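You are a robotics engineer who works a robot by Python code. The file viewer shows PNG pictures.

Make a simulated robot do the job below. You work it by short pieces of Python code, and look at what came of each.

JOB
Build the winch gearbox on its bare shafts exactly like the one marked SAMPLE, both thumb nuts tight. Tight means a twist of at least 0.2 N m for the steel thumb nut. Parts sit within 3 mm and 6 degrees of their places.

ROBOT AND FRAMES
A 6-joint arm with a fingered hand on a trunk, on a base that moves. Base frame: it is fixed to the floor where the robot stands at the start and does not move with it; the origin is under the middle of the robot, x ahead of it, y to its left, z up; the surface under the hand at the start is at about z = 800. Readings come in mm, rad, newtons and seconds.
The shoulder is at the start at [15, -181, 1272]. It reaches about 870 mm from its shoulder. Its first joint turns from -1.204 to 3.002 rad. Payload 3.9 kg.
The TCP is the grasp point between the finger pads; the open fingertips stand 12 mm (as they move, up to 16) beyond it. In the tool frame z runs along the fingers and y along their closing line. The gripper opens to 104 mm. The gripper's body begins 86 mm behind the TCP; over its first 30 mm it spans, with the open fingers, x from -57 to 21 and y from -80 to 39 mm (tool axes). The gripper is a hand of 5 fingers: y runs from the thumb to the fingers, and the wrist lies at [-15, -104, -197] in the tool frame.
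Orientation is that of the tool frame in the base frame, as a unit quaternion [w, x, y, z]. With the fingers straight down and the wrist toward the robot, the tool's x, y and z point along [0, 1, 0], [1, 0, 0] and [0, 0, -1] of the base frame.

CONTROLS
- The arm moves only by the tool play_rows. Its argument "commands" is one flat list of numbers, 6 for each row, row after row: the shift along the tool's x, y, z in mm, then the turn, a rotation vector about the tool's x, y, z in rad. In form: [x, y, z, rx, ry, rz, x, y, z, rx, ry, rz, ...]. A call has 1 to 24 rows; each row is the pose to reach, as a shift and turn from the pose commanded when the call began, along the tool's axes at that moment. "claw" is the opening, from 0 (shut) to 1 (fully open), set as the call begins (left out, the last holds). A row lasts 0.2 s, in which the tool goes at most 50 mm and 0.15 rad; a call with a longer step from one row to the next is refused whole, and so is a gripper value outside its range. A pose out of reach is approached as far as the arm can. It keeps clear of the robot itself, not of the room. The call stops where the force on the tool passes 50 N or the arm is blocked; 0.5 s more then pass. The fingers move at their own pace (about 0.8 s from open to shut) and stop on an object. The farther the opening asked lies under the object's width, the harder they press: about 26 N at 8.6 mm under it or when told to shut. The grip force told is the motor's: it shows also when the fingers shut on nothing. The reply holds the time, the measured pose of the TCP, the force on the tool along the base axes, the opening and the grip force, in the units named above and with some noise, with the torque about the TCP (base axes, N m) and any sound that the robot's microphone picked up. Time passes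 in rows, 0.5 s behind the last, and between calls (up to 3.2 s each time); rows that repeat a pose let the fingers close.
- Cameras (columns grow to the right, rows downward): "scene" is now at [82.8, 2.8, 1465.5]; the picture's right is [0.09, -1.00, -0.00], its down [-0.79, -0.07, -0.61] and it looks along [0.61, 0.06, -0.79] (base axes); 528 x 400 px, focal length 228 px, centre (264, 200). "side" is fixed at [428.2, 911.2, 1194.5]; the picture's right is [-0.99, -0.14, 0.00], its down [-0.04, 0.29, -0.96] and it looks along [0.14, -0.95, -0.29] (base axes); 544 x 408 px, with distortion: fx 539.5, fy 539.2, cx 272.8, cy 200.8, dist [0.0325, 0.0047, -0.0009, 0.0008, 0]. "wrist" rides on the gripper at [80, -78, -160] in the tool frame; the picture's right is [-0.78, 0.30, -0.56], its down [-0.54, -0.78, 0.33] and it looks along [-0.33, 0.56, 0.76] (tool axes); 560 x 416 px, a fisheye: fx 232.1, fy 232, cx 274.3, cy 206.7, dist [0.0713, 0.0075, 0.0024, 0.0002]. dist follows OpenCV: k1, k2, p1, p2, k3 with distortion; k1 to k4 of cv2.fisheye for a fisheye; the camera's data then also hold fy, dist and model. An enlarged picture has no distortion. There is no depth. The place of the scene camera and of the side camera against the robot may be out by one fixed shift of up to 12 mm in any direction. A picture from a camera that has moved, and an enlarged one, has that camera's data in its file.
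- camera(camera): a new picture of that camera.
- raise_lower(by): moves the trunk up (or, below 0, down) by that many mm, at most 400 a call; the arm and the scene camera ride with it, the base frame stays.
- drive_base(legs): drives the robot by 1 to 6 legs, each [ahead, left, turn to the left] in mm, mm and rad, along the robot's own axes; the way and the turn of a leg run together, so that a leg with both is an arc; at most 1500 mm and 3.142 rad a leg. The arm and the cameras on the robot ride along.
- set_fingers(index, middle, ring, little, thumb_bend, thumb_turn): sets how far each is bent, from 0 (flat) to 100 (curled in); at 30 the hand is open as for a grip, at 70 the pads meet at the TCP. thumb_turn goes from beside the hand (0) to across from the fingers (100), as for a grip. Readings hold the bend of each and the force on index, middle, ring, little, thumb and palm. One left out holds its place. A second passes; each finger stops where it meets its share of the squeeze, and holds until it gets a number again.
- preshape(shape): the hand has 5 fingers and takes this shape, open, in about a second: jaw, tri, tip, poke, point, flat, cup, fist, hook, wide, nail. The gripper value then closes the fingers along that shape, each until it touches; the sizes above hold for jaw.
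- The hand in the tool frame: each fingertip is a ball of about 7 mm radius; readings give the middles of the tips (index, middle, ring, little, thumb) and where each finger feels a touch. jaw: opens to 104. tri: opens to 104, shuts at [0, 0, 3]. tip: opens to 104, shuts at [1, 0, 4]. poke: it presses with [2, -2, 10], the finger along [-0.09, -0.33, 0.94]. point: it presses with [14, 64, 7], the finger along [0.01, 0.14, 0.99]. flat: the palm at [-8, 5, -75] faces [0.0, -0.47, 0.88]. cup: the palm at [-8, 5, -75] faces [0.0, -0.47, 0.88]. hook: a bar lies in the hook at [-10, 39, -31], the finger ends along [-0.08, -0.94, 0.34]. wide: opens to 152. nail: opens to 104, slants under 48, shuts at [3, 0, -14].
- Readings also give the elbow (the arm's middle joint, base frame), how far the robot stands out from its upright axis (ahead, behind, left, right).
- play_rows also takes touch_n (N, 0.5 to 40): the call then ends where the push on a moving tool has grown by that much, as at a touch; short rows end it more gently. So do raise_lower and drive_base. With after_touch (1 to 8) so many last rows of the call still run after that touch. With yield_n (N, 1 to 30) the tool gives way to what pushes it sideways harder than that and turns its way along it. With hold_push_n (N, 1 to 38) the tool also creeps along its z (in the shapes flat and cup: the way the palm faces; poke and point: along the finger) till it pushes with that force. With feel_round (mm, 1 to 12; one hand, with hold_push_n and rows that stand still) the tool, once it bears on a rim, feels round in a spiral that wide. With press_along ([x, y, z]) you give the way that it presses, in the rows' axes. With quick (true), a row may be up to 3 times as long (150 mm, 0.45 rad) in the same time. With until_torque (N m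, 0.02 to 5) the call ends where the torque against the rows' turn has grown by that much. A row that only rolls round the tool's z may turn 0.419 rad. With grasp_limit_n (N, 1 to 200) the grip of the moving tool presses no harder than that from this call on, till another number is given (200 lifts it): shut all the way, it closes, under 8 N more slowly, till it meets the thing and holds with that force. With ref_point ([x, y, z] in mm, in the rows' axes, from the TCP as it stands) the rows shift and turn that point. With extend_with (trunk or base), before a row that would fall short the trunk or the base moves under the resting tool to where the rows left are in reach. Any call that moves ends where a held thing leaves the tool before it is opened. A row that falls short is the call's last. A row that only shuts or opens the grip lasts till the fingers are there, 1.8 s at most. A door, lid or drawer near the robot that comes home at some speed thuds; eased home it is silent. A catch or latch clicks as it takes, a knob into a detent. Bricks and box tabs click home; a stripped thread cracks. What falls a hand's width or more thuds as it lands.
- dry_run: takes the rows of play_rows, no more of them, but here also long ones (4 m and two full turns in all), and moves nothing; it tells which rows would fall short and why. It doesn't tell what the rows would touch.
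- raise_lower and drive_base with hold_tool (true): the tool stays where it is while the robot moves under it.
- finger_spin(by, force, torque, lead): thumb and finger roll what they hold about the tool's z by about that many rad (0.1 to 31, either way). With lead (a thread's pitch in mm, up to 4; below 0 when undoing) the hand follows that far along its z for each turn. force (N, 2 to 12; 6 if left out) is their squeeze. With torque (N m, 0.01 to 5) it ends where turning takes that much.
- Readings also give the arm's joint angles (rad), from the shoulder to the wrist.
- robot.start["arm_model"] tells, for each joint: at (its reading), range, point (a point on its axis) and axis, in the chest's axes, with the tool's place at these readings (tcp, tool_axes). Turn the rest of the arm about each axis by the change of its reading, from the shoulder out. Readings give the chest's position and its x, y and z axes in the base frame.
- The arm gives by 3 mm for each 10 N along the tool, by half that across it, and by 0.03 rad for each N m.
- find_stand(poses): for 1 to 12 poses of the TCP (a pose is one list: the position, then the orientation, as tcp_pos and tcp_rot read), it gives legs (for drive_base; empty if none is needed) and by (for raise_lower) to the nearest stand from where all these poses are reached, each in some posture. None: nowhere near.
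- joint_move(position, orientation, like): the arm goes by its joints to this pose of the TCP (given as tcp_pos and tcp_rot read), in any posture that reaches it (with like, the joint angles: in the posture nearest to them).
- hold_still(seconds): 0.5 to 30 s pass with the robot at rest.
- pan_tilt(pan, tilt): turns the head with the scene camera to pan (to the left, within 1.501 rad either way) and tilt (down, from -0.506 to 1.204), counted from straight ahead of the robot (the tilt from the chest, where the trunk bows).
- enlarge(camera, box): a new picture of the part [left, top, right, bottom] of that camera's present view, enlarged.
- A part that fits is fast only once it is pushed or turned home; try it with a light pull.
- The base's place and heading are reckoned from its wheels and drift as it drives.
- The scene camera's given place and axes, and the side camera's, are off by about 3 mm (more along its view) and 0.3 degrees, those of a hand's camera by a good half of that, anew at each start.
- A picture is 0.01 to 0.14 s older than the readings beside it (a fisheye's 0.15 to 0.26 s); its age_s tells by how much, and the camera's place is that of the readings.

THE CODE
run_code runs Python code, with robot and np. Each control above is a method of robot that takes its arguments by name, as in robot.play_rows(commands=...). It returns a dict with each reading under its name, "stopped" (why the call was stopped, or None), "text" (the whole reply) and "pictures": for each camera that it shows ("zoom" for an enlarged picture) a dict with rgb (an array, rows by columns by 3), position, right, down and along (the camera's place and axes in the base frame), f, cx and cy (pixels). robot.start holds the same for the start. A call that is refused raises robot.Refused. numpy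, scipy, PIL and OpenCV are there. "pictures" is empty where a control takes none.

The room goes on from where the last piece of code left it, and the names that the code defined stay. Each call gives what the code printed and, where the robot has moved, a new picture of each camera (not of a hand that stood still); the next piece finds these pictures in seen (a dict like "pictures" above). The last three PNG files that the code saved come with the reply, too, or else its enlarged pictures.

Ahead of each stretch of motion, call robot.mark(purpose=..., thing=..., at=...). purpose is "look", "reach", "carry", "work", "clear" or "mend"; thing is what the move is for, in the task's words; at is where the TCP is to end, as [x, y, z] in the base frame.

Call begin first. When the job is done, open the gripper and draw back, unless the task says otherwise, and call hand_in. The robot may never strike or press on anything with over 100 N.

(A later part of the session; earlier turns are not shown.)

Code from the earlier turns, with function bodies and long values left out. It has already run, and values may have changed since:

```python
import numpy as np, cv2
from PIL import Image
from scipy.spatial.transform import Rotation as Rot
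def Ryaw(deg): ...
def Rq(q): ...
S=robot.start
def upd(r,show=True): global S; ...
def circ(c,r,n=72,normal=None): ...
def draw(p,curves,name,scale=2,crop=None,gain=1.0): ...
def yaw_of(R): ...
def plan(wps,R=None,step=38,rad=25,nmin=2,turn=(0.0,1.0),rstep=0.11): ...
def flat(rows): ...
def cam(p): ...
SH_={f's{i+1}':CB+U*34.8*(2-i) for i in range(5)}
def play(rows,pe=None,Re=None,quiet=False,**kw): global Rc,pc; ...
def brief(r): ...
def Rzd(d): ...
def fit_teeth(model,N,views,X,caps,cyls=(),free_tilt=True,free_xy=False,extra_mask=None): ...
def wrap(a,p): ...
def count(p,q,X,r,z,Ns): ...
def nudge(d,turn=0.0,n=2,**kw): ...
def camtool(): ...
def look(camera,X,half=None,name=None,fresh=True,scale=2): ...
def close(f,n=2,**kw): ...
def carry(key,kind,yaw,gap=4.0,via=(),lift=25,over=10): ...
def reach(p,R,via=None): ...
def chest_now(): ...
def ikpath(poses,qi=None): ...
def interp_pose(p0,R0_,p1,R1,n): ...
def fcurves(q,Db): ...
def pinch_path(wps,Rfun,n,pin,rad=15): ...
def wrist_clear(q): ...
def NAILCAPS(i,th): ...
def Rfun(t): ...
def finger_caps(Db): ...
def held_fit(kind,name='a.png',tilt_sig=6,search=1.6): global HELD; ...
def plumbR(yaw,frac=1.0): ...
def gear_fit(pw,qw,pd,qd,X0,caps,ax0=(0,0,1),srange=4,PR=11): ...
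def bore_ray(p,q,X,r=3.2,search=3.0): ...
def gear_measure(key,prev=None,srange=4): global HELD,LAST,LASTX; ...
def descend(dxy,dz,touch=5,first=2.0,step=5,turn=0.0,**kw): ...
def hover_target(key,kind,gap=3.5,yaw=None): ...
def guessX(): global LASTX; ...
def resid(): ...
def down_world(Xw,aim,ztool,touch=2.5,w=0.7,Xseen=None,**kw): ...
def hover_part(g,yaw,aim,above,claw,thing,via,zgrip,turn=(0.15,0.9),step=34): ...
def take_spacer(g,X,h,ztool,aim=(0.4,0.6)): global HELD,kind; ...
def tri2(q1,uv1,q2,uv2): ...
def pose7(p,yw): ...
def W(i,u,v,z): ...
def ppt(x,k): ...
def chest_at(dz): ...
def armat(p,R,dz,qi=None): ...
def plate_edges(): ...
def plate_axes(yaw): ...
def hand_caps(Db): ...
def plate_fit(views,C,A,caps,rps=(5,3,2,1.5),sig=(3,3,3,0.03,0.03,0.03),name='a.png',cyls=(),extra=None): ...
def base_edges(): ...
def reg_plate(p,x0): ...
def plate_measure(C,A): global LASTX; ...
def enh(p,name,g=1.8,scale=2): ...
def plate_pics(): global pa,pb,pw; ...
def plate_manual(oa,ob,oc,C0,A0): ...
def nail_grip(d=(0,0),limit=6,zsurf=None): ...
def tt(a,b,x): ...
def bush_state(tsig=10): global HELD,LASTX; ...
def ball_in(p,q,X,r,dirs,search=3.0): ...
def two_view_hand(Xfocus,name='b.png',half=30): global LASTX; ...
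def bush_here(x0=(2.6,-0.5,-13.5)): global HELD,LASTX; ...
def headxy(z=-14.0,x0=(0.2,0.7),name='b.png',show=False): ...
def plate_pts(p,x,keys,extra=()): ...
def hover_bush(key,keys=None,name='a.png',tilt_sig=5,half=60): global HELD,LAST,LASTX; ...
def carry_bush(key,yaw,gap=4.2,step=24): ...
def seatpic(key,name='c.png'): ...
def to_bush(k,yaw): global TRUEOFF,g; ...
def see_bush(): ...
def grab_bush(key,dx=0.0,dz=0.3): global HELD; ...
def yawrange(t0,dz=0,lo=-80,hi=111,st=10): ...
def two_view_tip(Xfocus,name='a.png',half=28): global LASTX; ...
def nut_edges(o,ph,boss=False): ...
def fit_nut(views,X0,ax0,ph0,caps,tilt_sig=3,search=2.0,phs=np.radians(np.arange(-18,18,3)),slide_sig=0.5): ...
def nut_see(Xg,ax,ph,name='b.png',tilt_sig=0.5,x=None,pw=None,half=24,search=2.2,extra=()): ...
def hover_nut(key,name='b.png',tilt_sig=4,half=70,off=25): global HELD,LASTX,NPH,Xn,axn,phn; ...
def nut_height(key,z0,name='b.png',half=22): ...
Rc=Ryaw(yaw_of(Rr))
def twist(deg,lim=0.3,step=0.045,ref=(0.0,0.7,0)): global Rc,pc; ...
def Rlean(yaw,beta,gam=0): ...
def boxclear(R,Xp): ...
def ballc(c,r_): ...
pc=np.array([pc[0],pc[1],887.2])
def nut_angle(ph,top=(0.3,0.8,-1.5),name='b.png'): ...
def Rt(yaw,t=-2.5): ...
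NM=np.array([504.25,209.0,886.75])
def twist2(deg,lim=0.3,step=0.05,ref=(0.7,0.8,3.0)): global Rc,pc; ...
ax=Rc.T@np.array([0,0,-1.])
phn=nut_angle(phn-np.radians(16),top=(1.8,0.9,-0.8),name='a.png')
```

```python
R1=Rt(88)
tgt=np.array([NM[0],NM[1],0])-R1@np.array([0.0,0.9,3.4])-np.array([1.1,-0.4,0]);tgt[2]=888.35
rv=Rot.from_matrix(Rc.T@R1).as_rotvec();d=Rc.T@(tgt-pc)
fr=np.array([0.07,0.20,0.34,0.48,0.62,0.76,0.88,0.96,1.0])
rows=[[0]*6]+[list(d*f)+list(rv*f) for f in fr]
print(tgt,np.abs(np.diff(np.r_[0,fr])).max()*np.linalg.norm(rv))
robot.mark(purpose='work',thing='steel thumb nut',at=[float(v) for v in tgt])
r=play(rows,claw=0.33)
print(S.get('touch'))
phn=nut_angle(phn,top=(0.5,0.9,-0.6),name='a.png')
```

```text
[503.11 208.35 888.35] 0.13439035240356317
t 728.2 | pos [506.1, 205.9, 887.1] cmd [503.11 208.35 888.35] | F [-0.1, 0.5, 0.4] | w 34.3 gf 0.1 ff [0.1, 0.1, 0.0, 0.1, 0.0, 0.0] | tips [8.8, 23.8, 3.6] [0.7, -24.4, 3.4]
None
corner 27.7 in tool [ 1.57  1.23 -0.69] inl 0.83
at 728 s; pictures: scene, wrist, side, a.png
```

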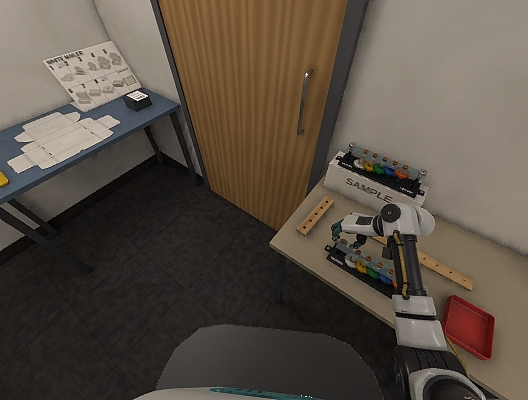

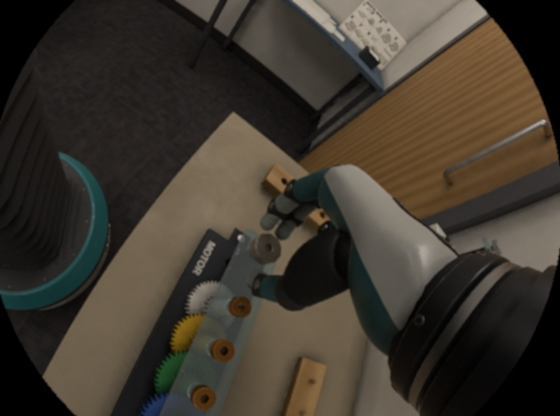

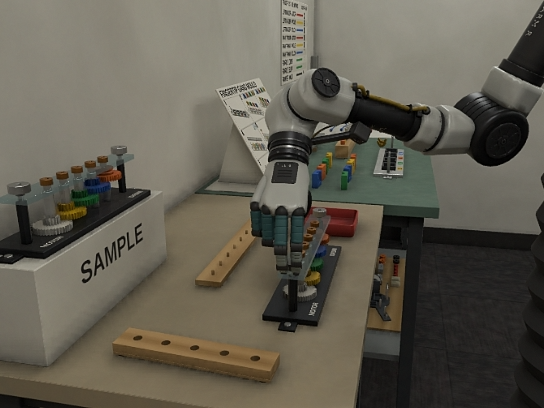

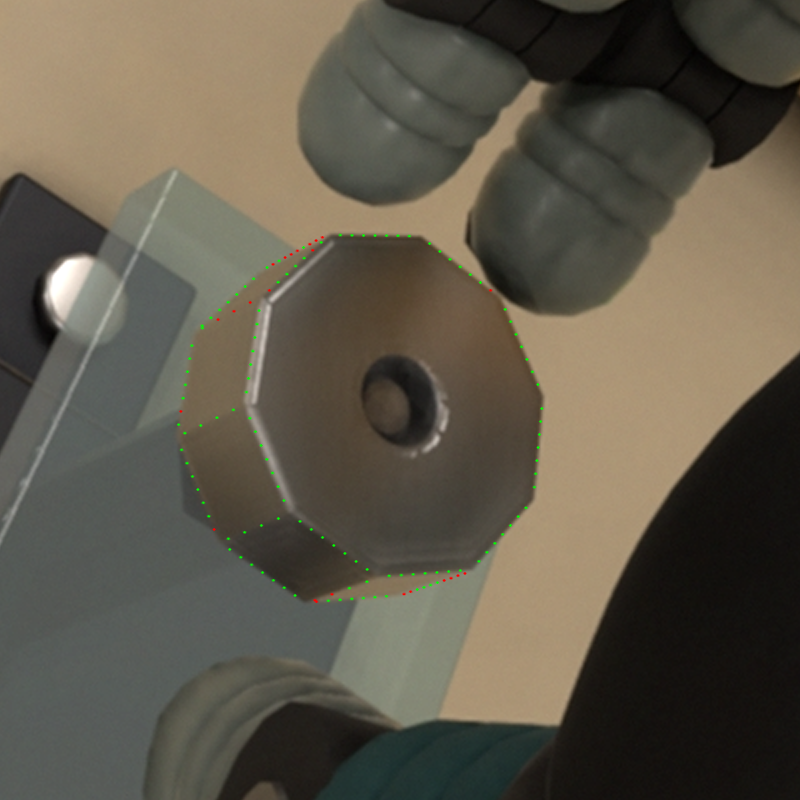

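```python
r=play([[0]*6]*2,claw=0.0,grasp_limit_n=25)
print(S['fingertips'][0],S['fingertips'][1],S['fingertips'][4],S['wrist_torque'])
if abs(S['force'][2])<5 and S['width']>14:
    r=twist2(32,0.3,ref=(0.5,0.8,3.0))
    phn=nut_angle(phn-np.radians(9),top=(1.8,0.9,-0.8),name='a.png')
```

```text
t 730.0 | pos [506.1, 206.3, 887.0] cmd [503.11 208.35 888.35] | F [0.3, 0.5, -0.3] | w 15.6 gf 19.6 ff [9.5, 8.8, 0.0, 0.1, 17.5, 0.1] | tips [10.1, 16.3, 3.8] [-1.4, -15.9, 3.1]
   > mean force: [0.02, 0.24, 0.18]
   > touch: [[7.0, 13.5, 4.5], [-6.9, 13.0, 4.5], -, -, [0.0, -11.1, 3.2]]
[10.1, 16.3, 3.8] [-9.2, 15.7, 3.0] [-1.4, -15.9, 3.1] [-0.03, 0.0, 0.05]
t 733.4 | pos [505.5, 205.0, 886.7] cmd [503.11 208.35 888.35] | F [5.3, -1.6, 0.0] | w 13.8 gf 25.6 ff [14.3, 13.4, 0.0, 0.0, 23.2, 0.0] | tips [13.3, 15.0, 3.9] [5.0, -14.8, 2.5]
   > touch: [[10.6, 11.2, 4.1], [-6.4, 11.1, 3.2], -, -, [5.4, -11.2, 3.1]]
torque [-0.01, 0.01, 0.11] stopped None
yaw 56.0 tips [13.3, 15.0, 3.9] [-9.2, 13.8, 3.5] [5.0, -14.8, 2.5]
corner 20.0 in tool [ 3.96  0.49 -1.32] inl 0.82
at 733 s; pictures: scene, wrist, side, a.png
```

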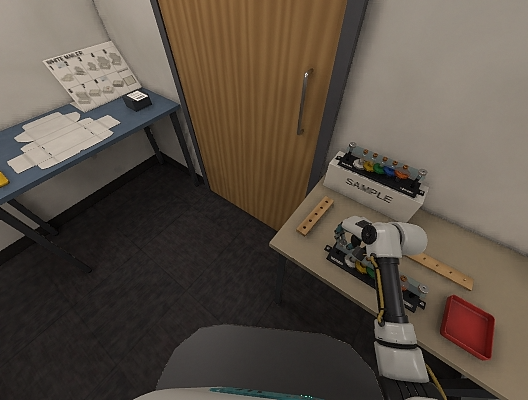

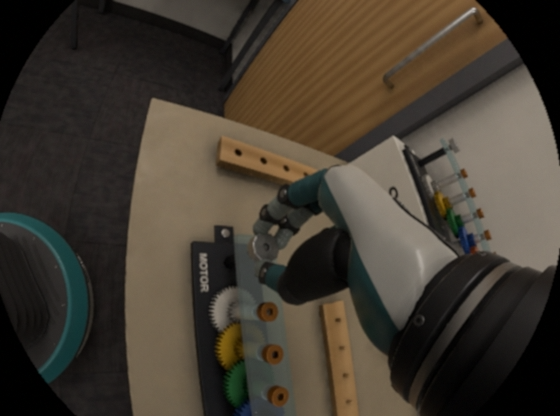

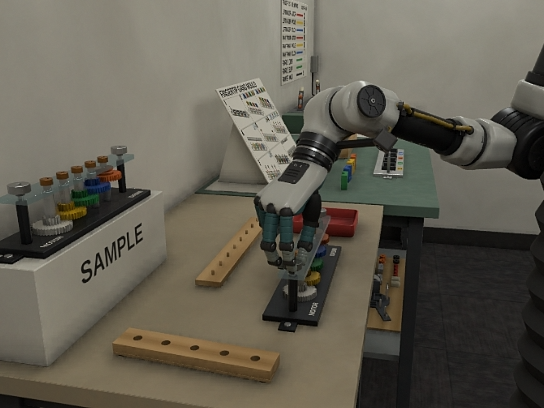

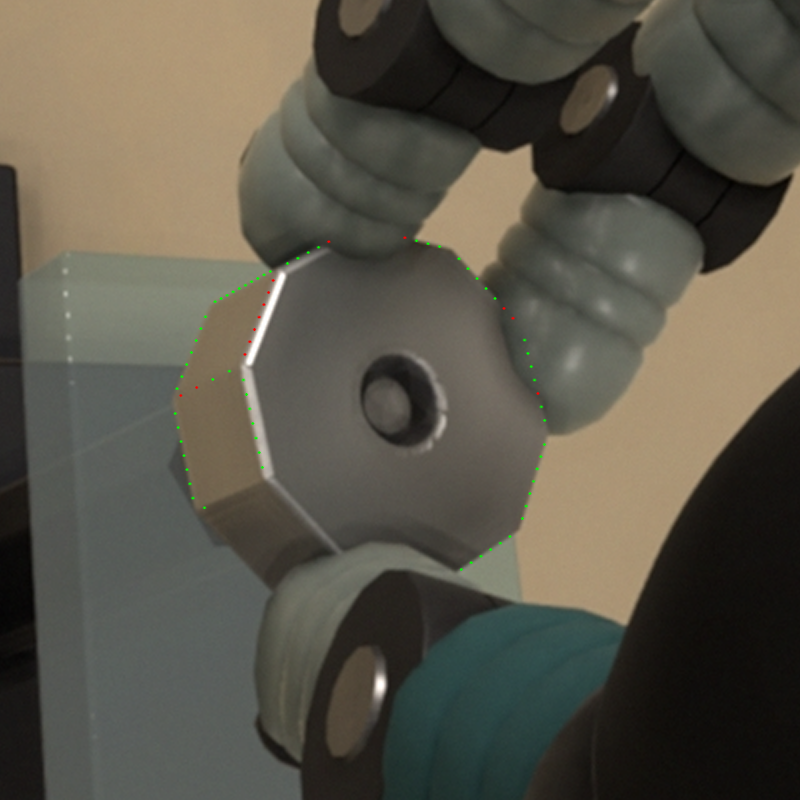

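```python
R1=Rt(75)
tgt=np.array([NM[0],NM[1],0])-R1@np.array([0.2,0.9,3.4])-np.array([2.7,-1.7,0]);tgt[2]=888.25
rv=Rot.from_matrix(Rc.T@R1).as_rotvec();d=Rc.T@(tgt-pc)
fr=np.array([0.2,0.55,0.85,1.0])
rows=[[0]*6]+[list(d*f)+list(rv*f) for f in fr]
print(tgt,pc,np.abs(np.diff(np.r_[0,fr])).max()*np.linalg.norm(rv))
robot.mark(purpose='work',thing='steel thumb nut',at=[float(v) for v in tgt])
r=play(rows,claw=0.33)
print(S.get('touch'))
phn=nut_angle(phn,top=(-0.3,0.5,-0.6),name='a.png')
```

```text
[501.47 209.64 888.25] [502.54 208.25 888.35] 0.11606439525762276
t 736.5 | pos [503.2, 207.1, 885.9] cmd [501.47 209.64 888.25] | F [0.1, -0.1, -1.4] | w 35.3 gf 0.0 ff [0.0, 0.0, 0.1, 0.0, 0.1, 0.0] | tips [8.8, 24.9, 3.7] [0.6, -24.4, 3.7]
None
corner 22.6 in tool [-0.17 -0.01 -1.13] inl 0.70
at 736 s; pictures: scene, wrist, side, a.png
```

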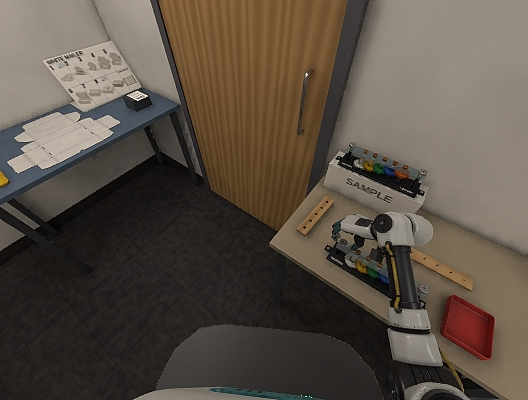

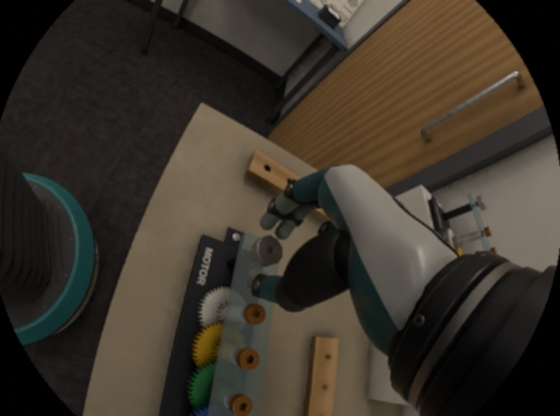

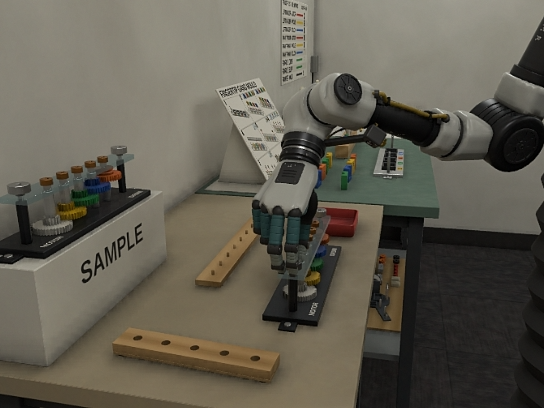

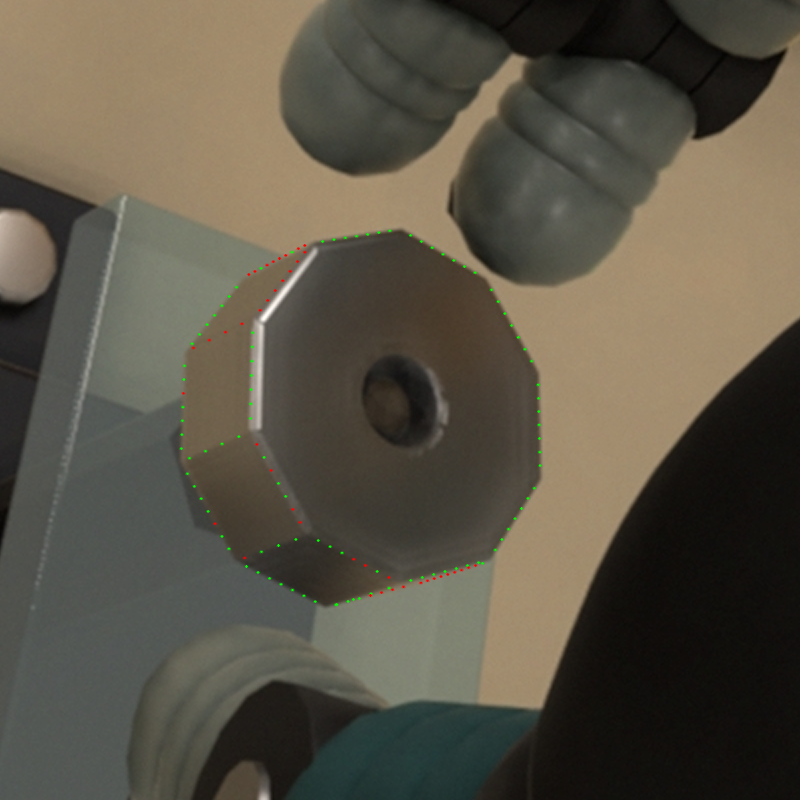

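```python
r=play([[0]*6]*2,claw=0.0,grasp_limit_n=25)
print(S['fingertips'][0],S['fingertips'][1],S['fingertips'][4],S['wrist_torque'])
if abs(S['force'][2])<5 and S['width']>14:
    r=twist2(24,0.3,ref=(0.0,0.5,3.0))
    phn=nut_angle(phn-np.radians(4),top=(0.3,0.5,-0.8),name='a.png')
```

```text
t 738.2 | pos [503.2, 208.6, 886.2] cmd [501.47 209.64 888.25] | F [-3.6, 1.5, -0.3] | w 15.5 gf 22.1 ff [9.6, 10.7, 0.0, 0.0, 17.9, 0.1] | tips [8.9, 13.9, 4.3] [1.0, -17.3, 2.4]
   > mean force: [-0.72, 0.68, 0.15]
   > touch: [[6.4, 10.8, 3.9], [-8.2, 10.8, 3.9], -, -, [-0.4, -11.9, 3.0]]
[8.9, 13.9, 4.3] [-8.9, 16.9, 4.2] [1.0, -17.3, 2.4] [-0.01, 0.06, 0.02]
t 741.0 | pos [501.1, 208.6, 885.7] cmd [501.47 209.64 888.25] | F [-3.6, 4.8, 0.4] | w 14.5 gf 24.8 ff [17.2, 12.5, 0.1, 0.1, 21.7, 0.0] | tips [8.4, 13.5, 4.5] [-3.6, -16.2, 1.6]
   > touch: [[6.0, 9.7, 3.7], [-7.5, 12.0, 3.9], -, -, [-3.5, -10.3, 1.8]]
torque [0.05, -0.01, 0.22] stopped None
yaw 51.2 tips [8.4, 13.5, 4.5] [-9.3, 16.2, 3.2] [-3.6, -16.2, 1.6]
corner 20.9 in tool [-2.    0.04 -1.38] inl 0.75
at 741 s; pictures: scene, wrist, side, a.png
```

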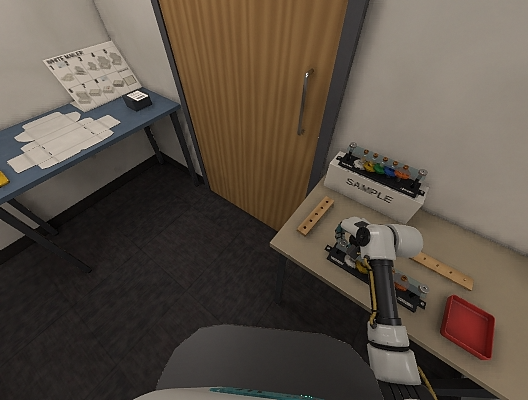

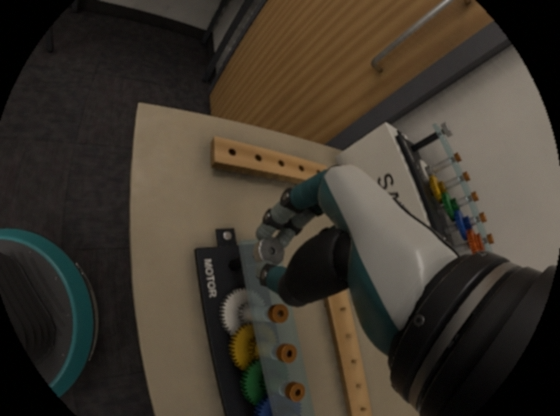

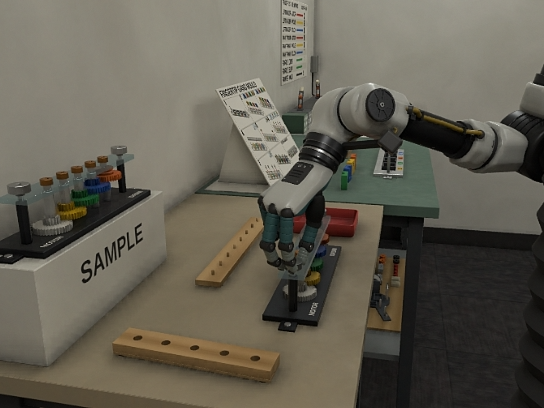

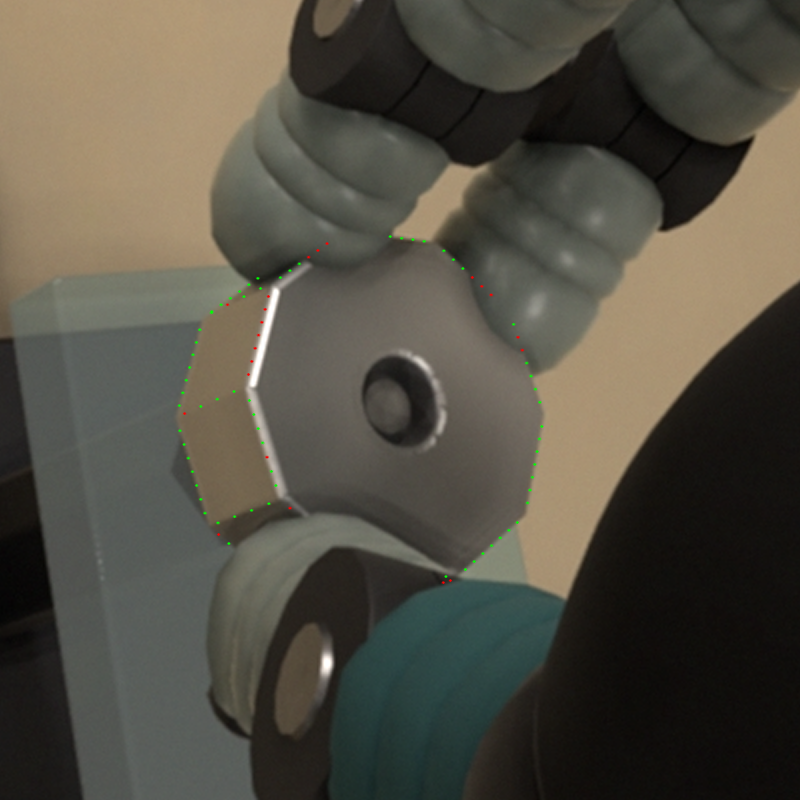

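```python
r=twist2(9,0.12,step=0.04,ref=(-1.5,-3.0,3.0))
phn=nut_angle(phn-np.radians(3),top=(-1,0.5,-0.8),name='a.png')
```

```text
t 742.2 | pos [501.5, 209.7, 885.8] cmd [501.24 209.76 888.25] | F [-3.7, 3.6, 0.3] | w 14.7 gf 24.4 ff [19.5, 12.0, 0.1, 0.1, 24.0, 0.0] | tips [9.0, 13.4, 4.5] [-3.6, -16.2, 1.6]
   > touch: [[6.1, 10.5, 4.0], [-7.8, 12.1, 4.1], -, -, [-2.8, -10.4, 1.6]]
torque [0.03, 0.0, 0.27] stopped None
yaw 42.6 tips [9.0, 13.4, 4.5] [-9.3, 16.2, 3.2] [-3.6, -16.2, 1.6]
corner 17.1 in tool [-1.69 -0.34 -1.46] inl 0.74
at 742 s; pictures: scene, wrist, side, a.png
```

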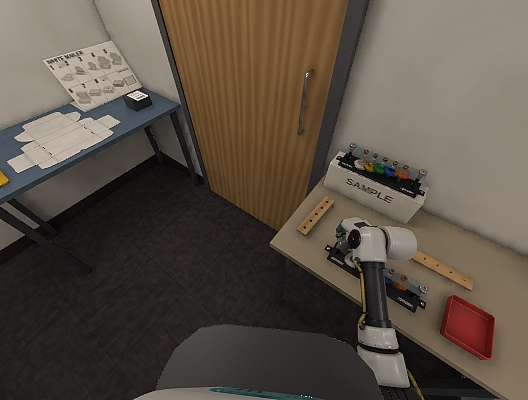

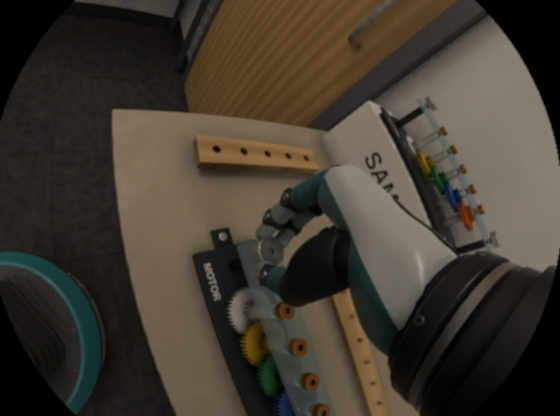

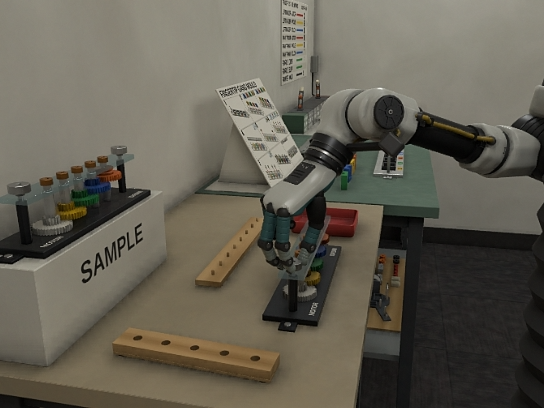

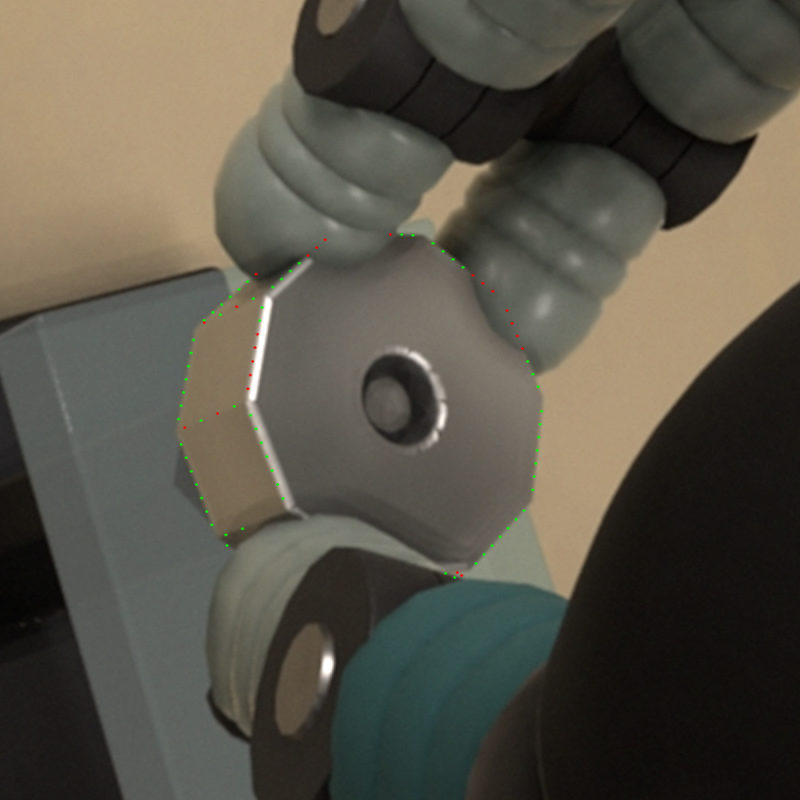

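```python
r=twist2(9,0.1,step=0.04,ref=(-1.5,-2.0,3.0))
phn=nut_angle(phn-np.radians(4),top=(-1,0.5,-0.8),name='a.png')
```

```text
t 743.3 | pos [503.3, 208.6, 884.9] cmd [501.73 209.62 888.25] | F [-1.7, 3.3, 0.2] | w 14.1 gf 25.7 ff [19.4, 11.9, 0.0, 0.1, 24.1, 0.1] | tips [9.8, 12.8, 4.1] [-2.2, -16.0, 2.2]
   > touch: [[7.7, 10.0, 3.9], [-9.6, 12.2, 4.6], -, -, [-0.2, -11.9, 2.2]]
torque [0.0, -0.04, 0.31] stopped None
yaw 33.5 tips [9.8, 12.8, 4.1] [-10.2, 14.9, 4.0] [-2.2, -16.0, 2.2]
corner 11.4 in tool [-0.21 -0.19 -1.31] inl 0.78
at 743 s; pictures: scene, wrist, side, a.png
```

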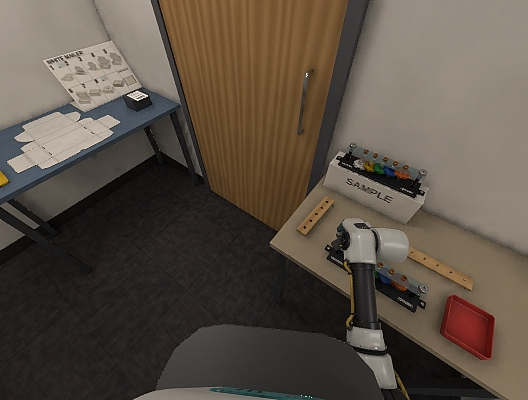

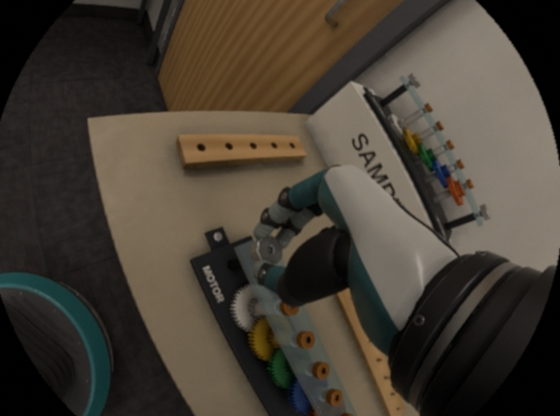

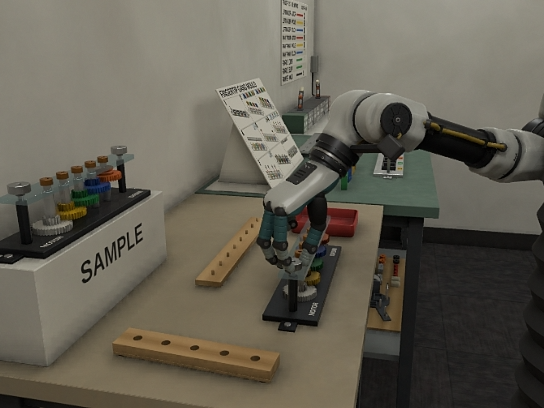

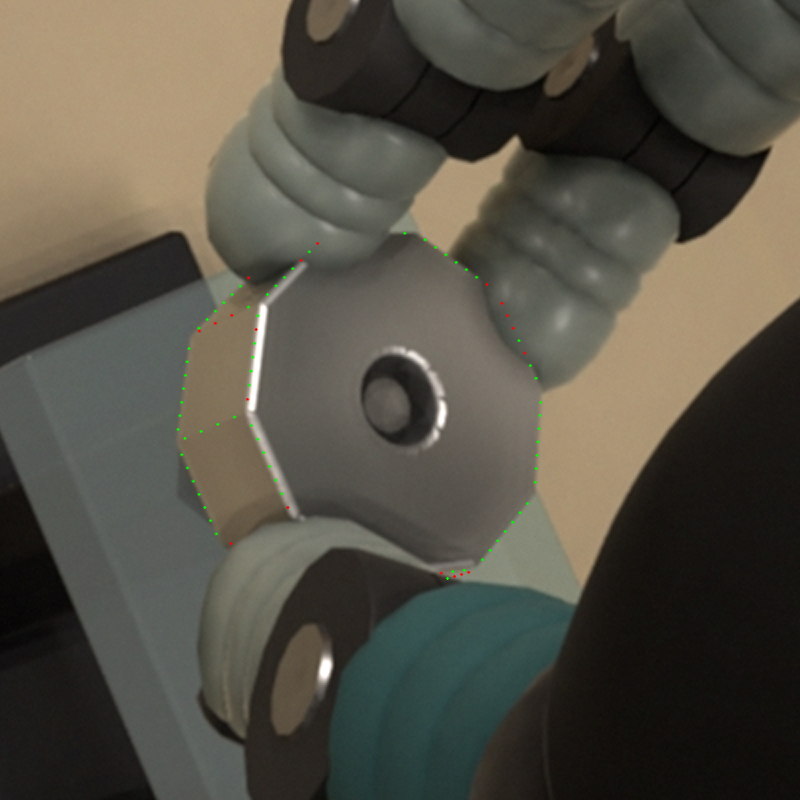

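```python
end=np.array([410.,170.,1000.])
rows,pe,Re=plan([[pc[0],pc[1],945.],end],R=Ryaw(33.5),step=36,rad=35,turn=(0.3,1.0))
up=lambda h:list(Rc.T@np.array([0,0,h]))+[0,0,0]
rows=[up(0.3),up(1.2)]+rows
print(len(rows),[np.round(pc+Rc@np.array(r_[:3]),0).tolist() for r_ in rows])
d=robot.dry_run(commands=flat(rows));print(d['text'][:200])
if 'every row is in reach' in d['text']:
    robot.mark(purpose='clear',thing='steel thumb nut',at=[float(v) for v in end])
    r=play(rows,claw=1.0,grasp_limit_n=200)
    print(S['text'])
```

```text
9 [[502.0, 210.0, 889.0], [502.0, 210.0, 889.0], [502.0, 210.0, 898.0], [501.0, 209.0, 922.0], [485.0, 202.0, 954.0], [455.0, 189.0, 973.0], [430.0, 179.0, 988.0], [415.0, 172.0, 997.0], [410.0, 170.0, 1000.0]]
would fall short: row 7, 8, 9 (row 7: the arm would meet the robot's body; short by 33.0 mm and 0.017 rad; another posture of the arm reaches the last pose; with extend_with the robot looks for a plac
at 743 s; pictures: scene, wrist, side
```

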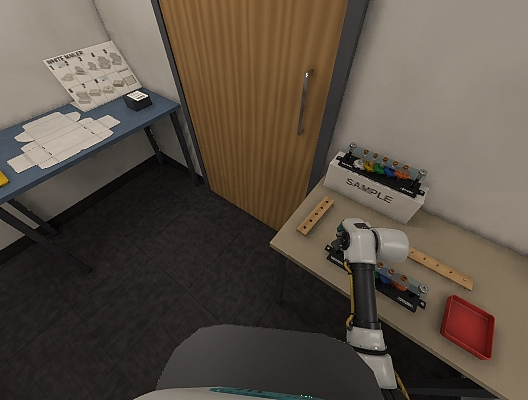

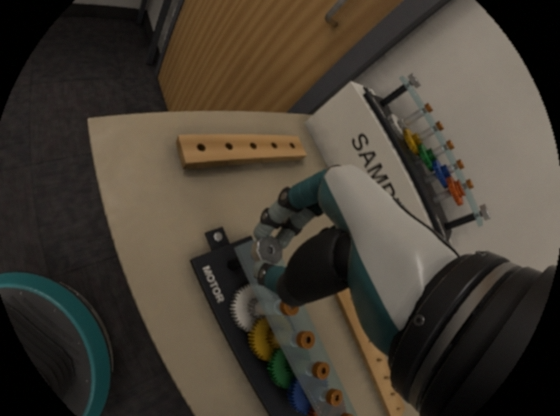

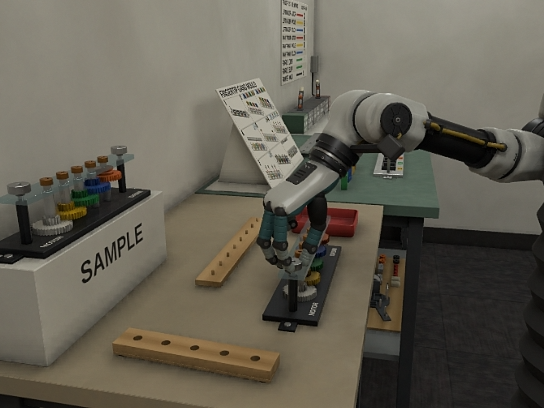

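```python
def retreat(end,yaw,pitch=0):
    R=Ryaw(yaw)@Rot.from_rotvec([np.radians(pitch),0,0]).as_matrix()
    rows,pe,Re=plan([[pc[0],pc[1],945.],np.array(end,float)],R=R,step=36,rad=35,turn=(0.25,1.0))
    return [up(0.3),up(1.2)]+rows
for end,yaw,pt in [((480,210,1000),45,0),((470,260,1000),55,0),((440,260,1000),65,0),((420,230,1000),65,0),((440,230,1010),50,-20),((430,280,1010),60,-15),((450,130,1000),40,-15),((430,60,1000),25,-15)]:
    rows=retreat(end,yaw,pt);print(end,yaw,pt,len(rows),robot.dry_run(commands=flat(rows))['text'][:130].split('\n')[0])
```

```text
(480, 210, 1000) 45 0 8 every row is in reach
(470, 260, 1000) 55 0 9 every row is in reach
(440, 260, 1000) 65 0 11 every row is in reach
(420, 230, 1000) 65 0 11 every row is in reach
(440, 230, 1010) 50 -20 9 every row is in reach
(430, 280, 1010) 60 -15 10 would fall short: row 7, 8, 9, 10 (row 7: the arm would meet the robot's body; short by 23.0 mm and 0.087 rad; another posture of 
(450, 130, 1000) 40 -15 9 every row is in reach
(430, 60, 1000) 25 -15 11 would fall short: row 10, 11 (row 10: the arm can't take that pose from this posture; short by 6.0 mm and 0.0 rad; the last pose i
at 743 s; pictures: scene, wrist, side
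```

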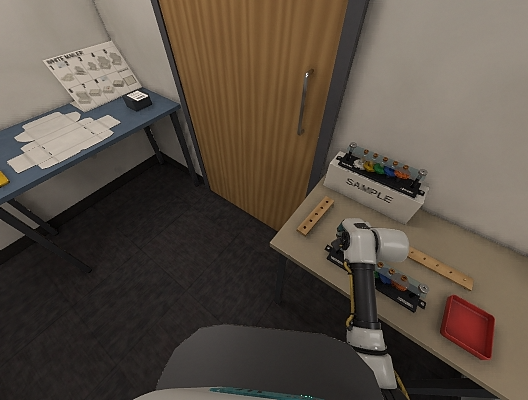

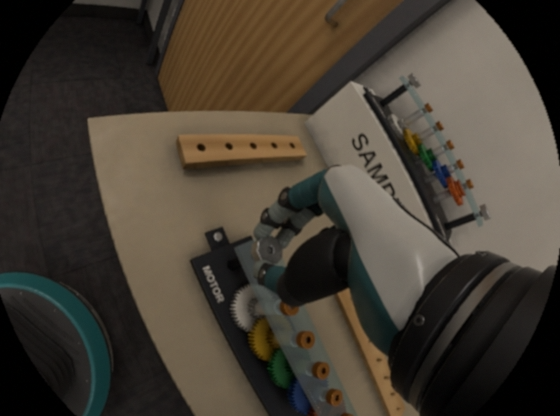

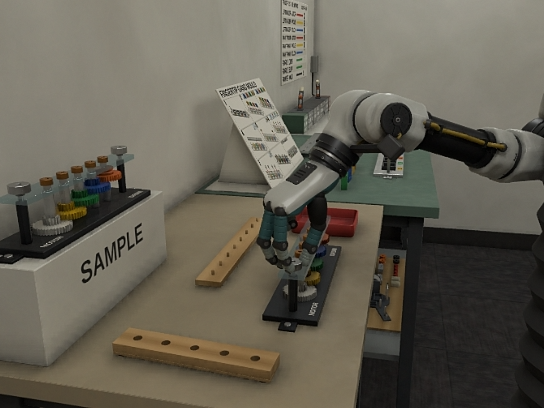

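```python
end=(470.,250.,1000.)
rows=retreat(end,55)
d=robot.dry_run(commands=flat(rows));print(d['text'][:60])
if 'every row is in reach' in d['text']:
    robot.mark(purpose='clear',thing='steel thumb nut',at=list(end))
    r=play(rows,claw=1.0)
    print(S['text'])
    guessX()
    nut_height('pM',887,'a.png');nut_height('pD',887,'b.png')
```

```text
every row is in reach
fingertips at the last pose, as now be
t 751.2 | pos [472.7, 246.0, 998.9] cmd [ 470.  250. 1000.] | F [0.0, 0.2, 0.0] | w 96.6 gf 0.0 ff [0.0, 0.0, 0.1, 0.0, 0.0, 0.1] | tips [8.6, 57.8, 2.9] [0.7, -60.0, 0.1]
clock: 751.2
tcp_pos: [472.7, 246.0, 998.9]
tcp_rot: [-0.004, 0.302, 0.953, 0.0]
force: [0.0, 0.2, 0.0]
wrist_torque: [0.02, -0.01, 0.0]
width: 96.6
gripper_force: 0.0
shape: tri
bend: [31.0, 30.0, 95.0, 96.0, 34.0, 97.0]
finger forces: [0.0, 0.0, 0.1, 0.0, 0.0, 0.1]
fingertips: [[8.6, 57.8, 2.9], [-9.2, 58.7, 4.1], [-25.0, -7.5, -55.8], [-35.8, -8.2, -60.8], [0.7, -60.0, 0.1]]
joint angles: [0.197, -0.054, 0.0, 2.1, 0.251, -1.721, -0.396]
elbow: [162.3, 102.2, 1034.5]
joints allow a turn about the tool's z of: [0.175, -0.873]
trunk travel left (down, up): [-455.0, 3.0]
robot x, y, heading: [-1.1, 200.9, 0.45]
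stands out: [520.0, 309.0, 285.0, 293.0]
chest position: [-26.6, 188.5, 1350.8]
chest axes: [[0.8998, 0.4362, -0.0005], [-0.4362, 0.8998, 0.0019], [0.0013, -0.0015, 1.0]]
head pan, tilt: [0.089, 0.89]
top 886.80 corner 13.5 dx 0.0 gap to plate -0.20
top 886.70 corner 18.0 dx -0.2 gap to plate -0.30
at 754 s; pictures: scene, wrist, side, a.png, b.png
```

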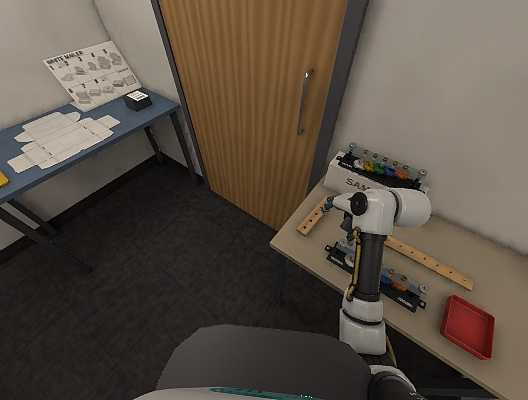

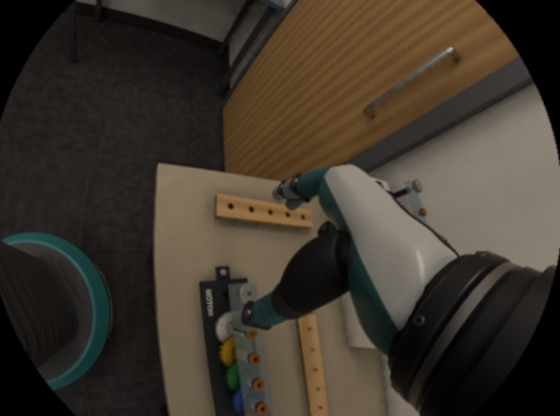

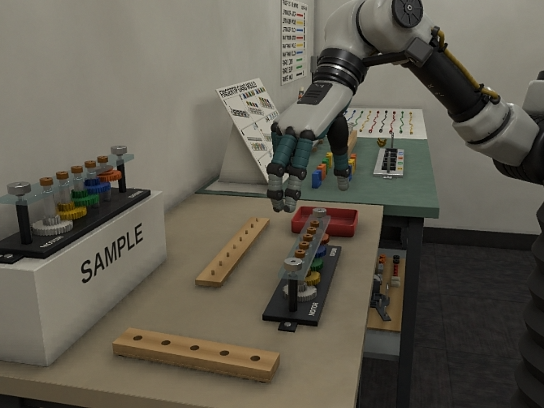

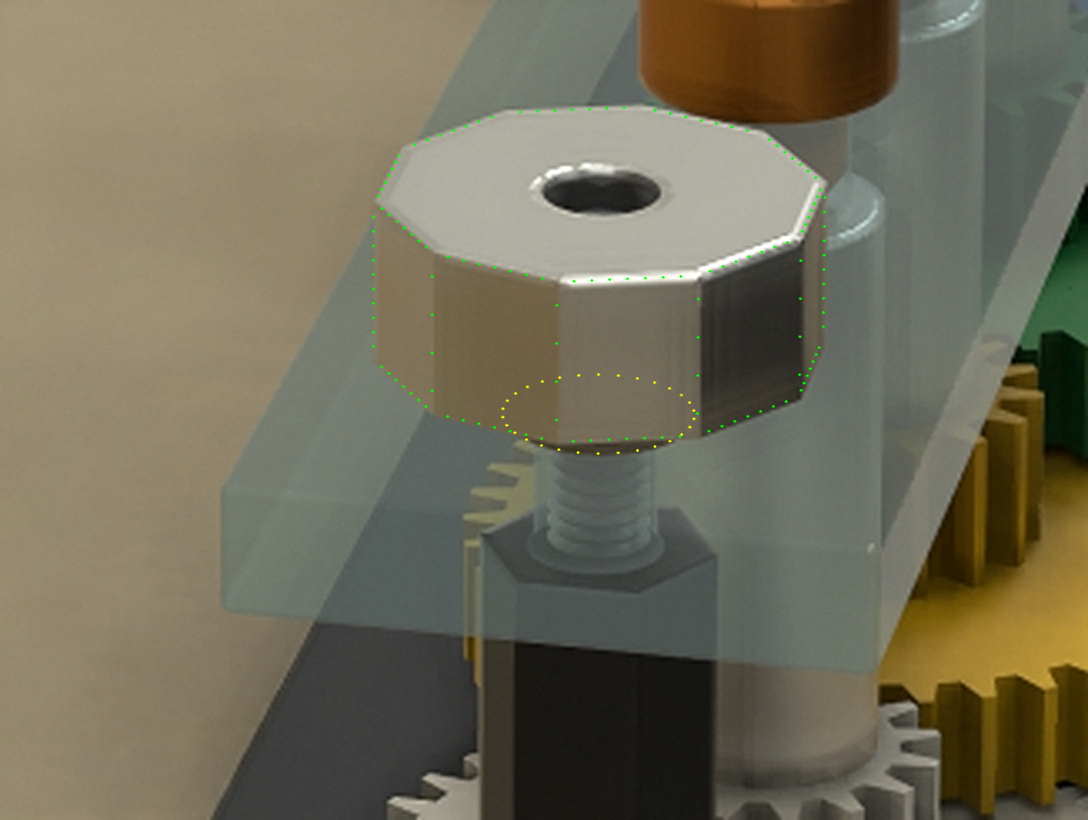

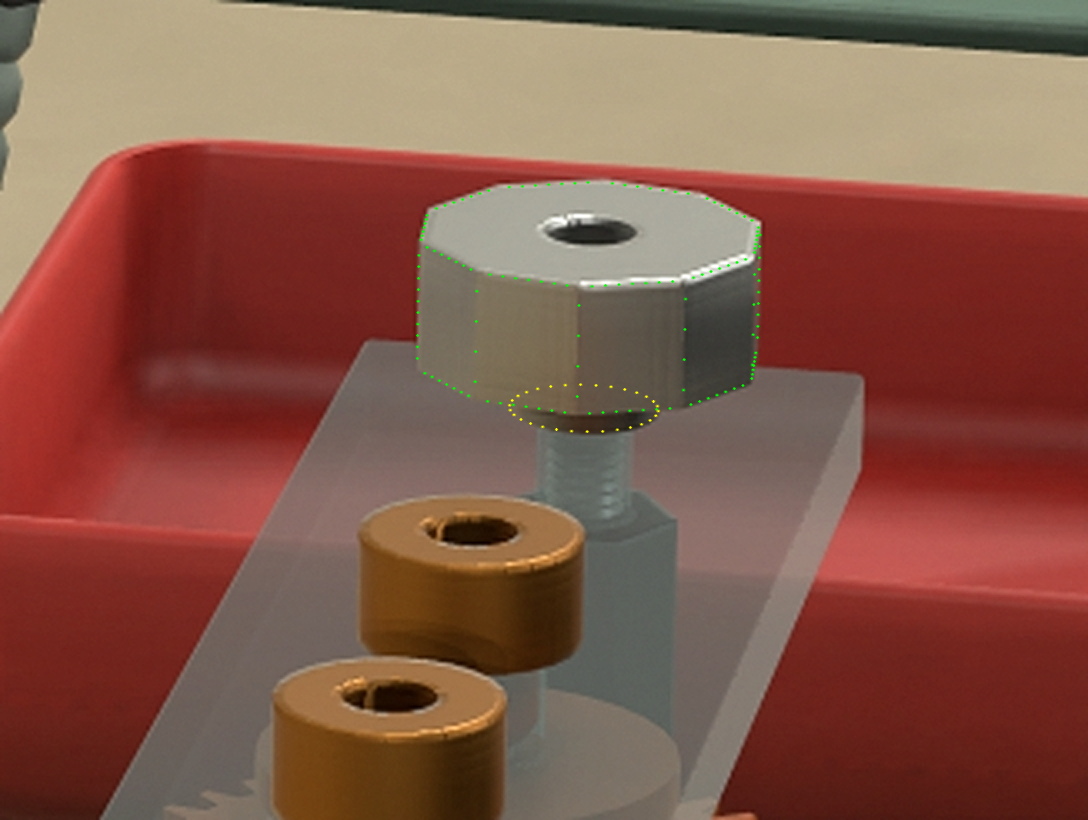

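```python
def z(camname,box,name):
    r=robot.enlarge(camera=camname,box=box);p=r['pictures']['zoom'];a=np.clip(p['rgb'].astype(float)*1.35,0,255).astype(np.uint8);Image.fromarray(a).save(name);return p
z('side',[240,195,380,335],'a.png')
z('side',[0,135,165,270],'b.png')
z('wrist',[170,255,330,415],'c.png')
```

```text
at 757 s; pictures: a.png, b.png, c.png
```

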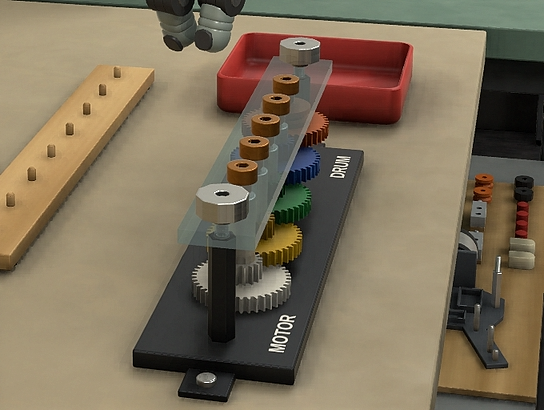

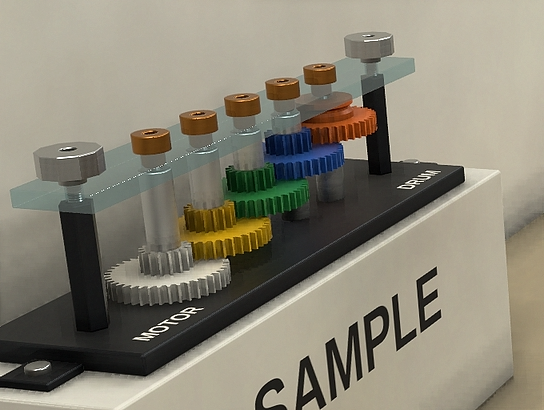

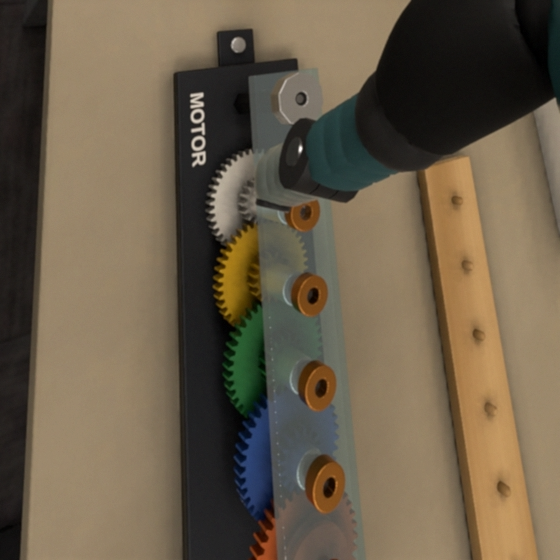

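```python
p=look('side',[493,90,870],half=45);q=cam(p)
cur=[]
for k in ('s1','s2','s3','s4','s5'):
    c=SH_[k];cur.append((circ([c[0],c[1],881.0],7.9,40),(0,255,0)))
draw(q,cur,'a.png',gain=1.4)
s0=robot.start['pictures']['side']['rgb'];s1_=robot.camera(camera='side')['pictures']['side']['rgb']
Image.fromarray(np.vstack([s0,s1_])).resize((816,1224),Image.LANCZOS).save('b.png')
z('scene',[318,228,438,318],'c.png')
```

```text
at 760 s; pictures: a.png, b.png, c.png
```

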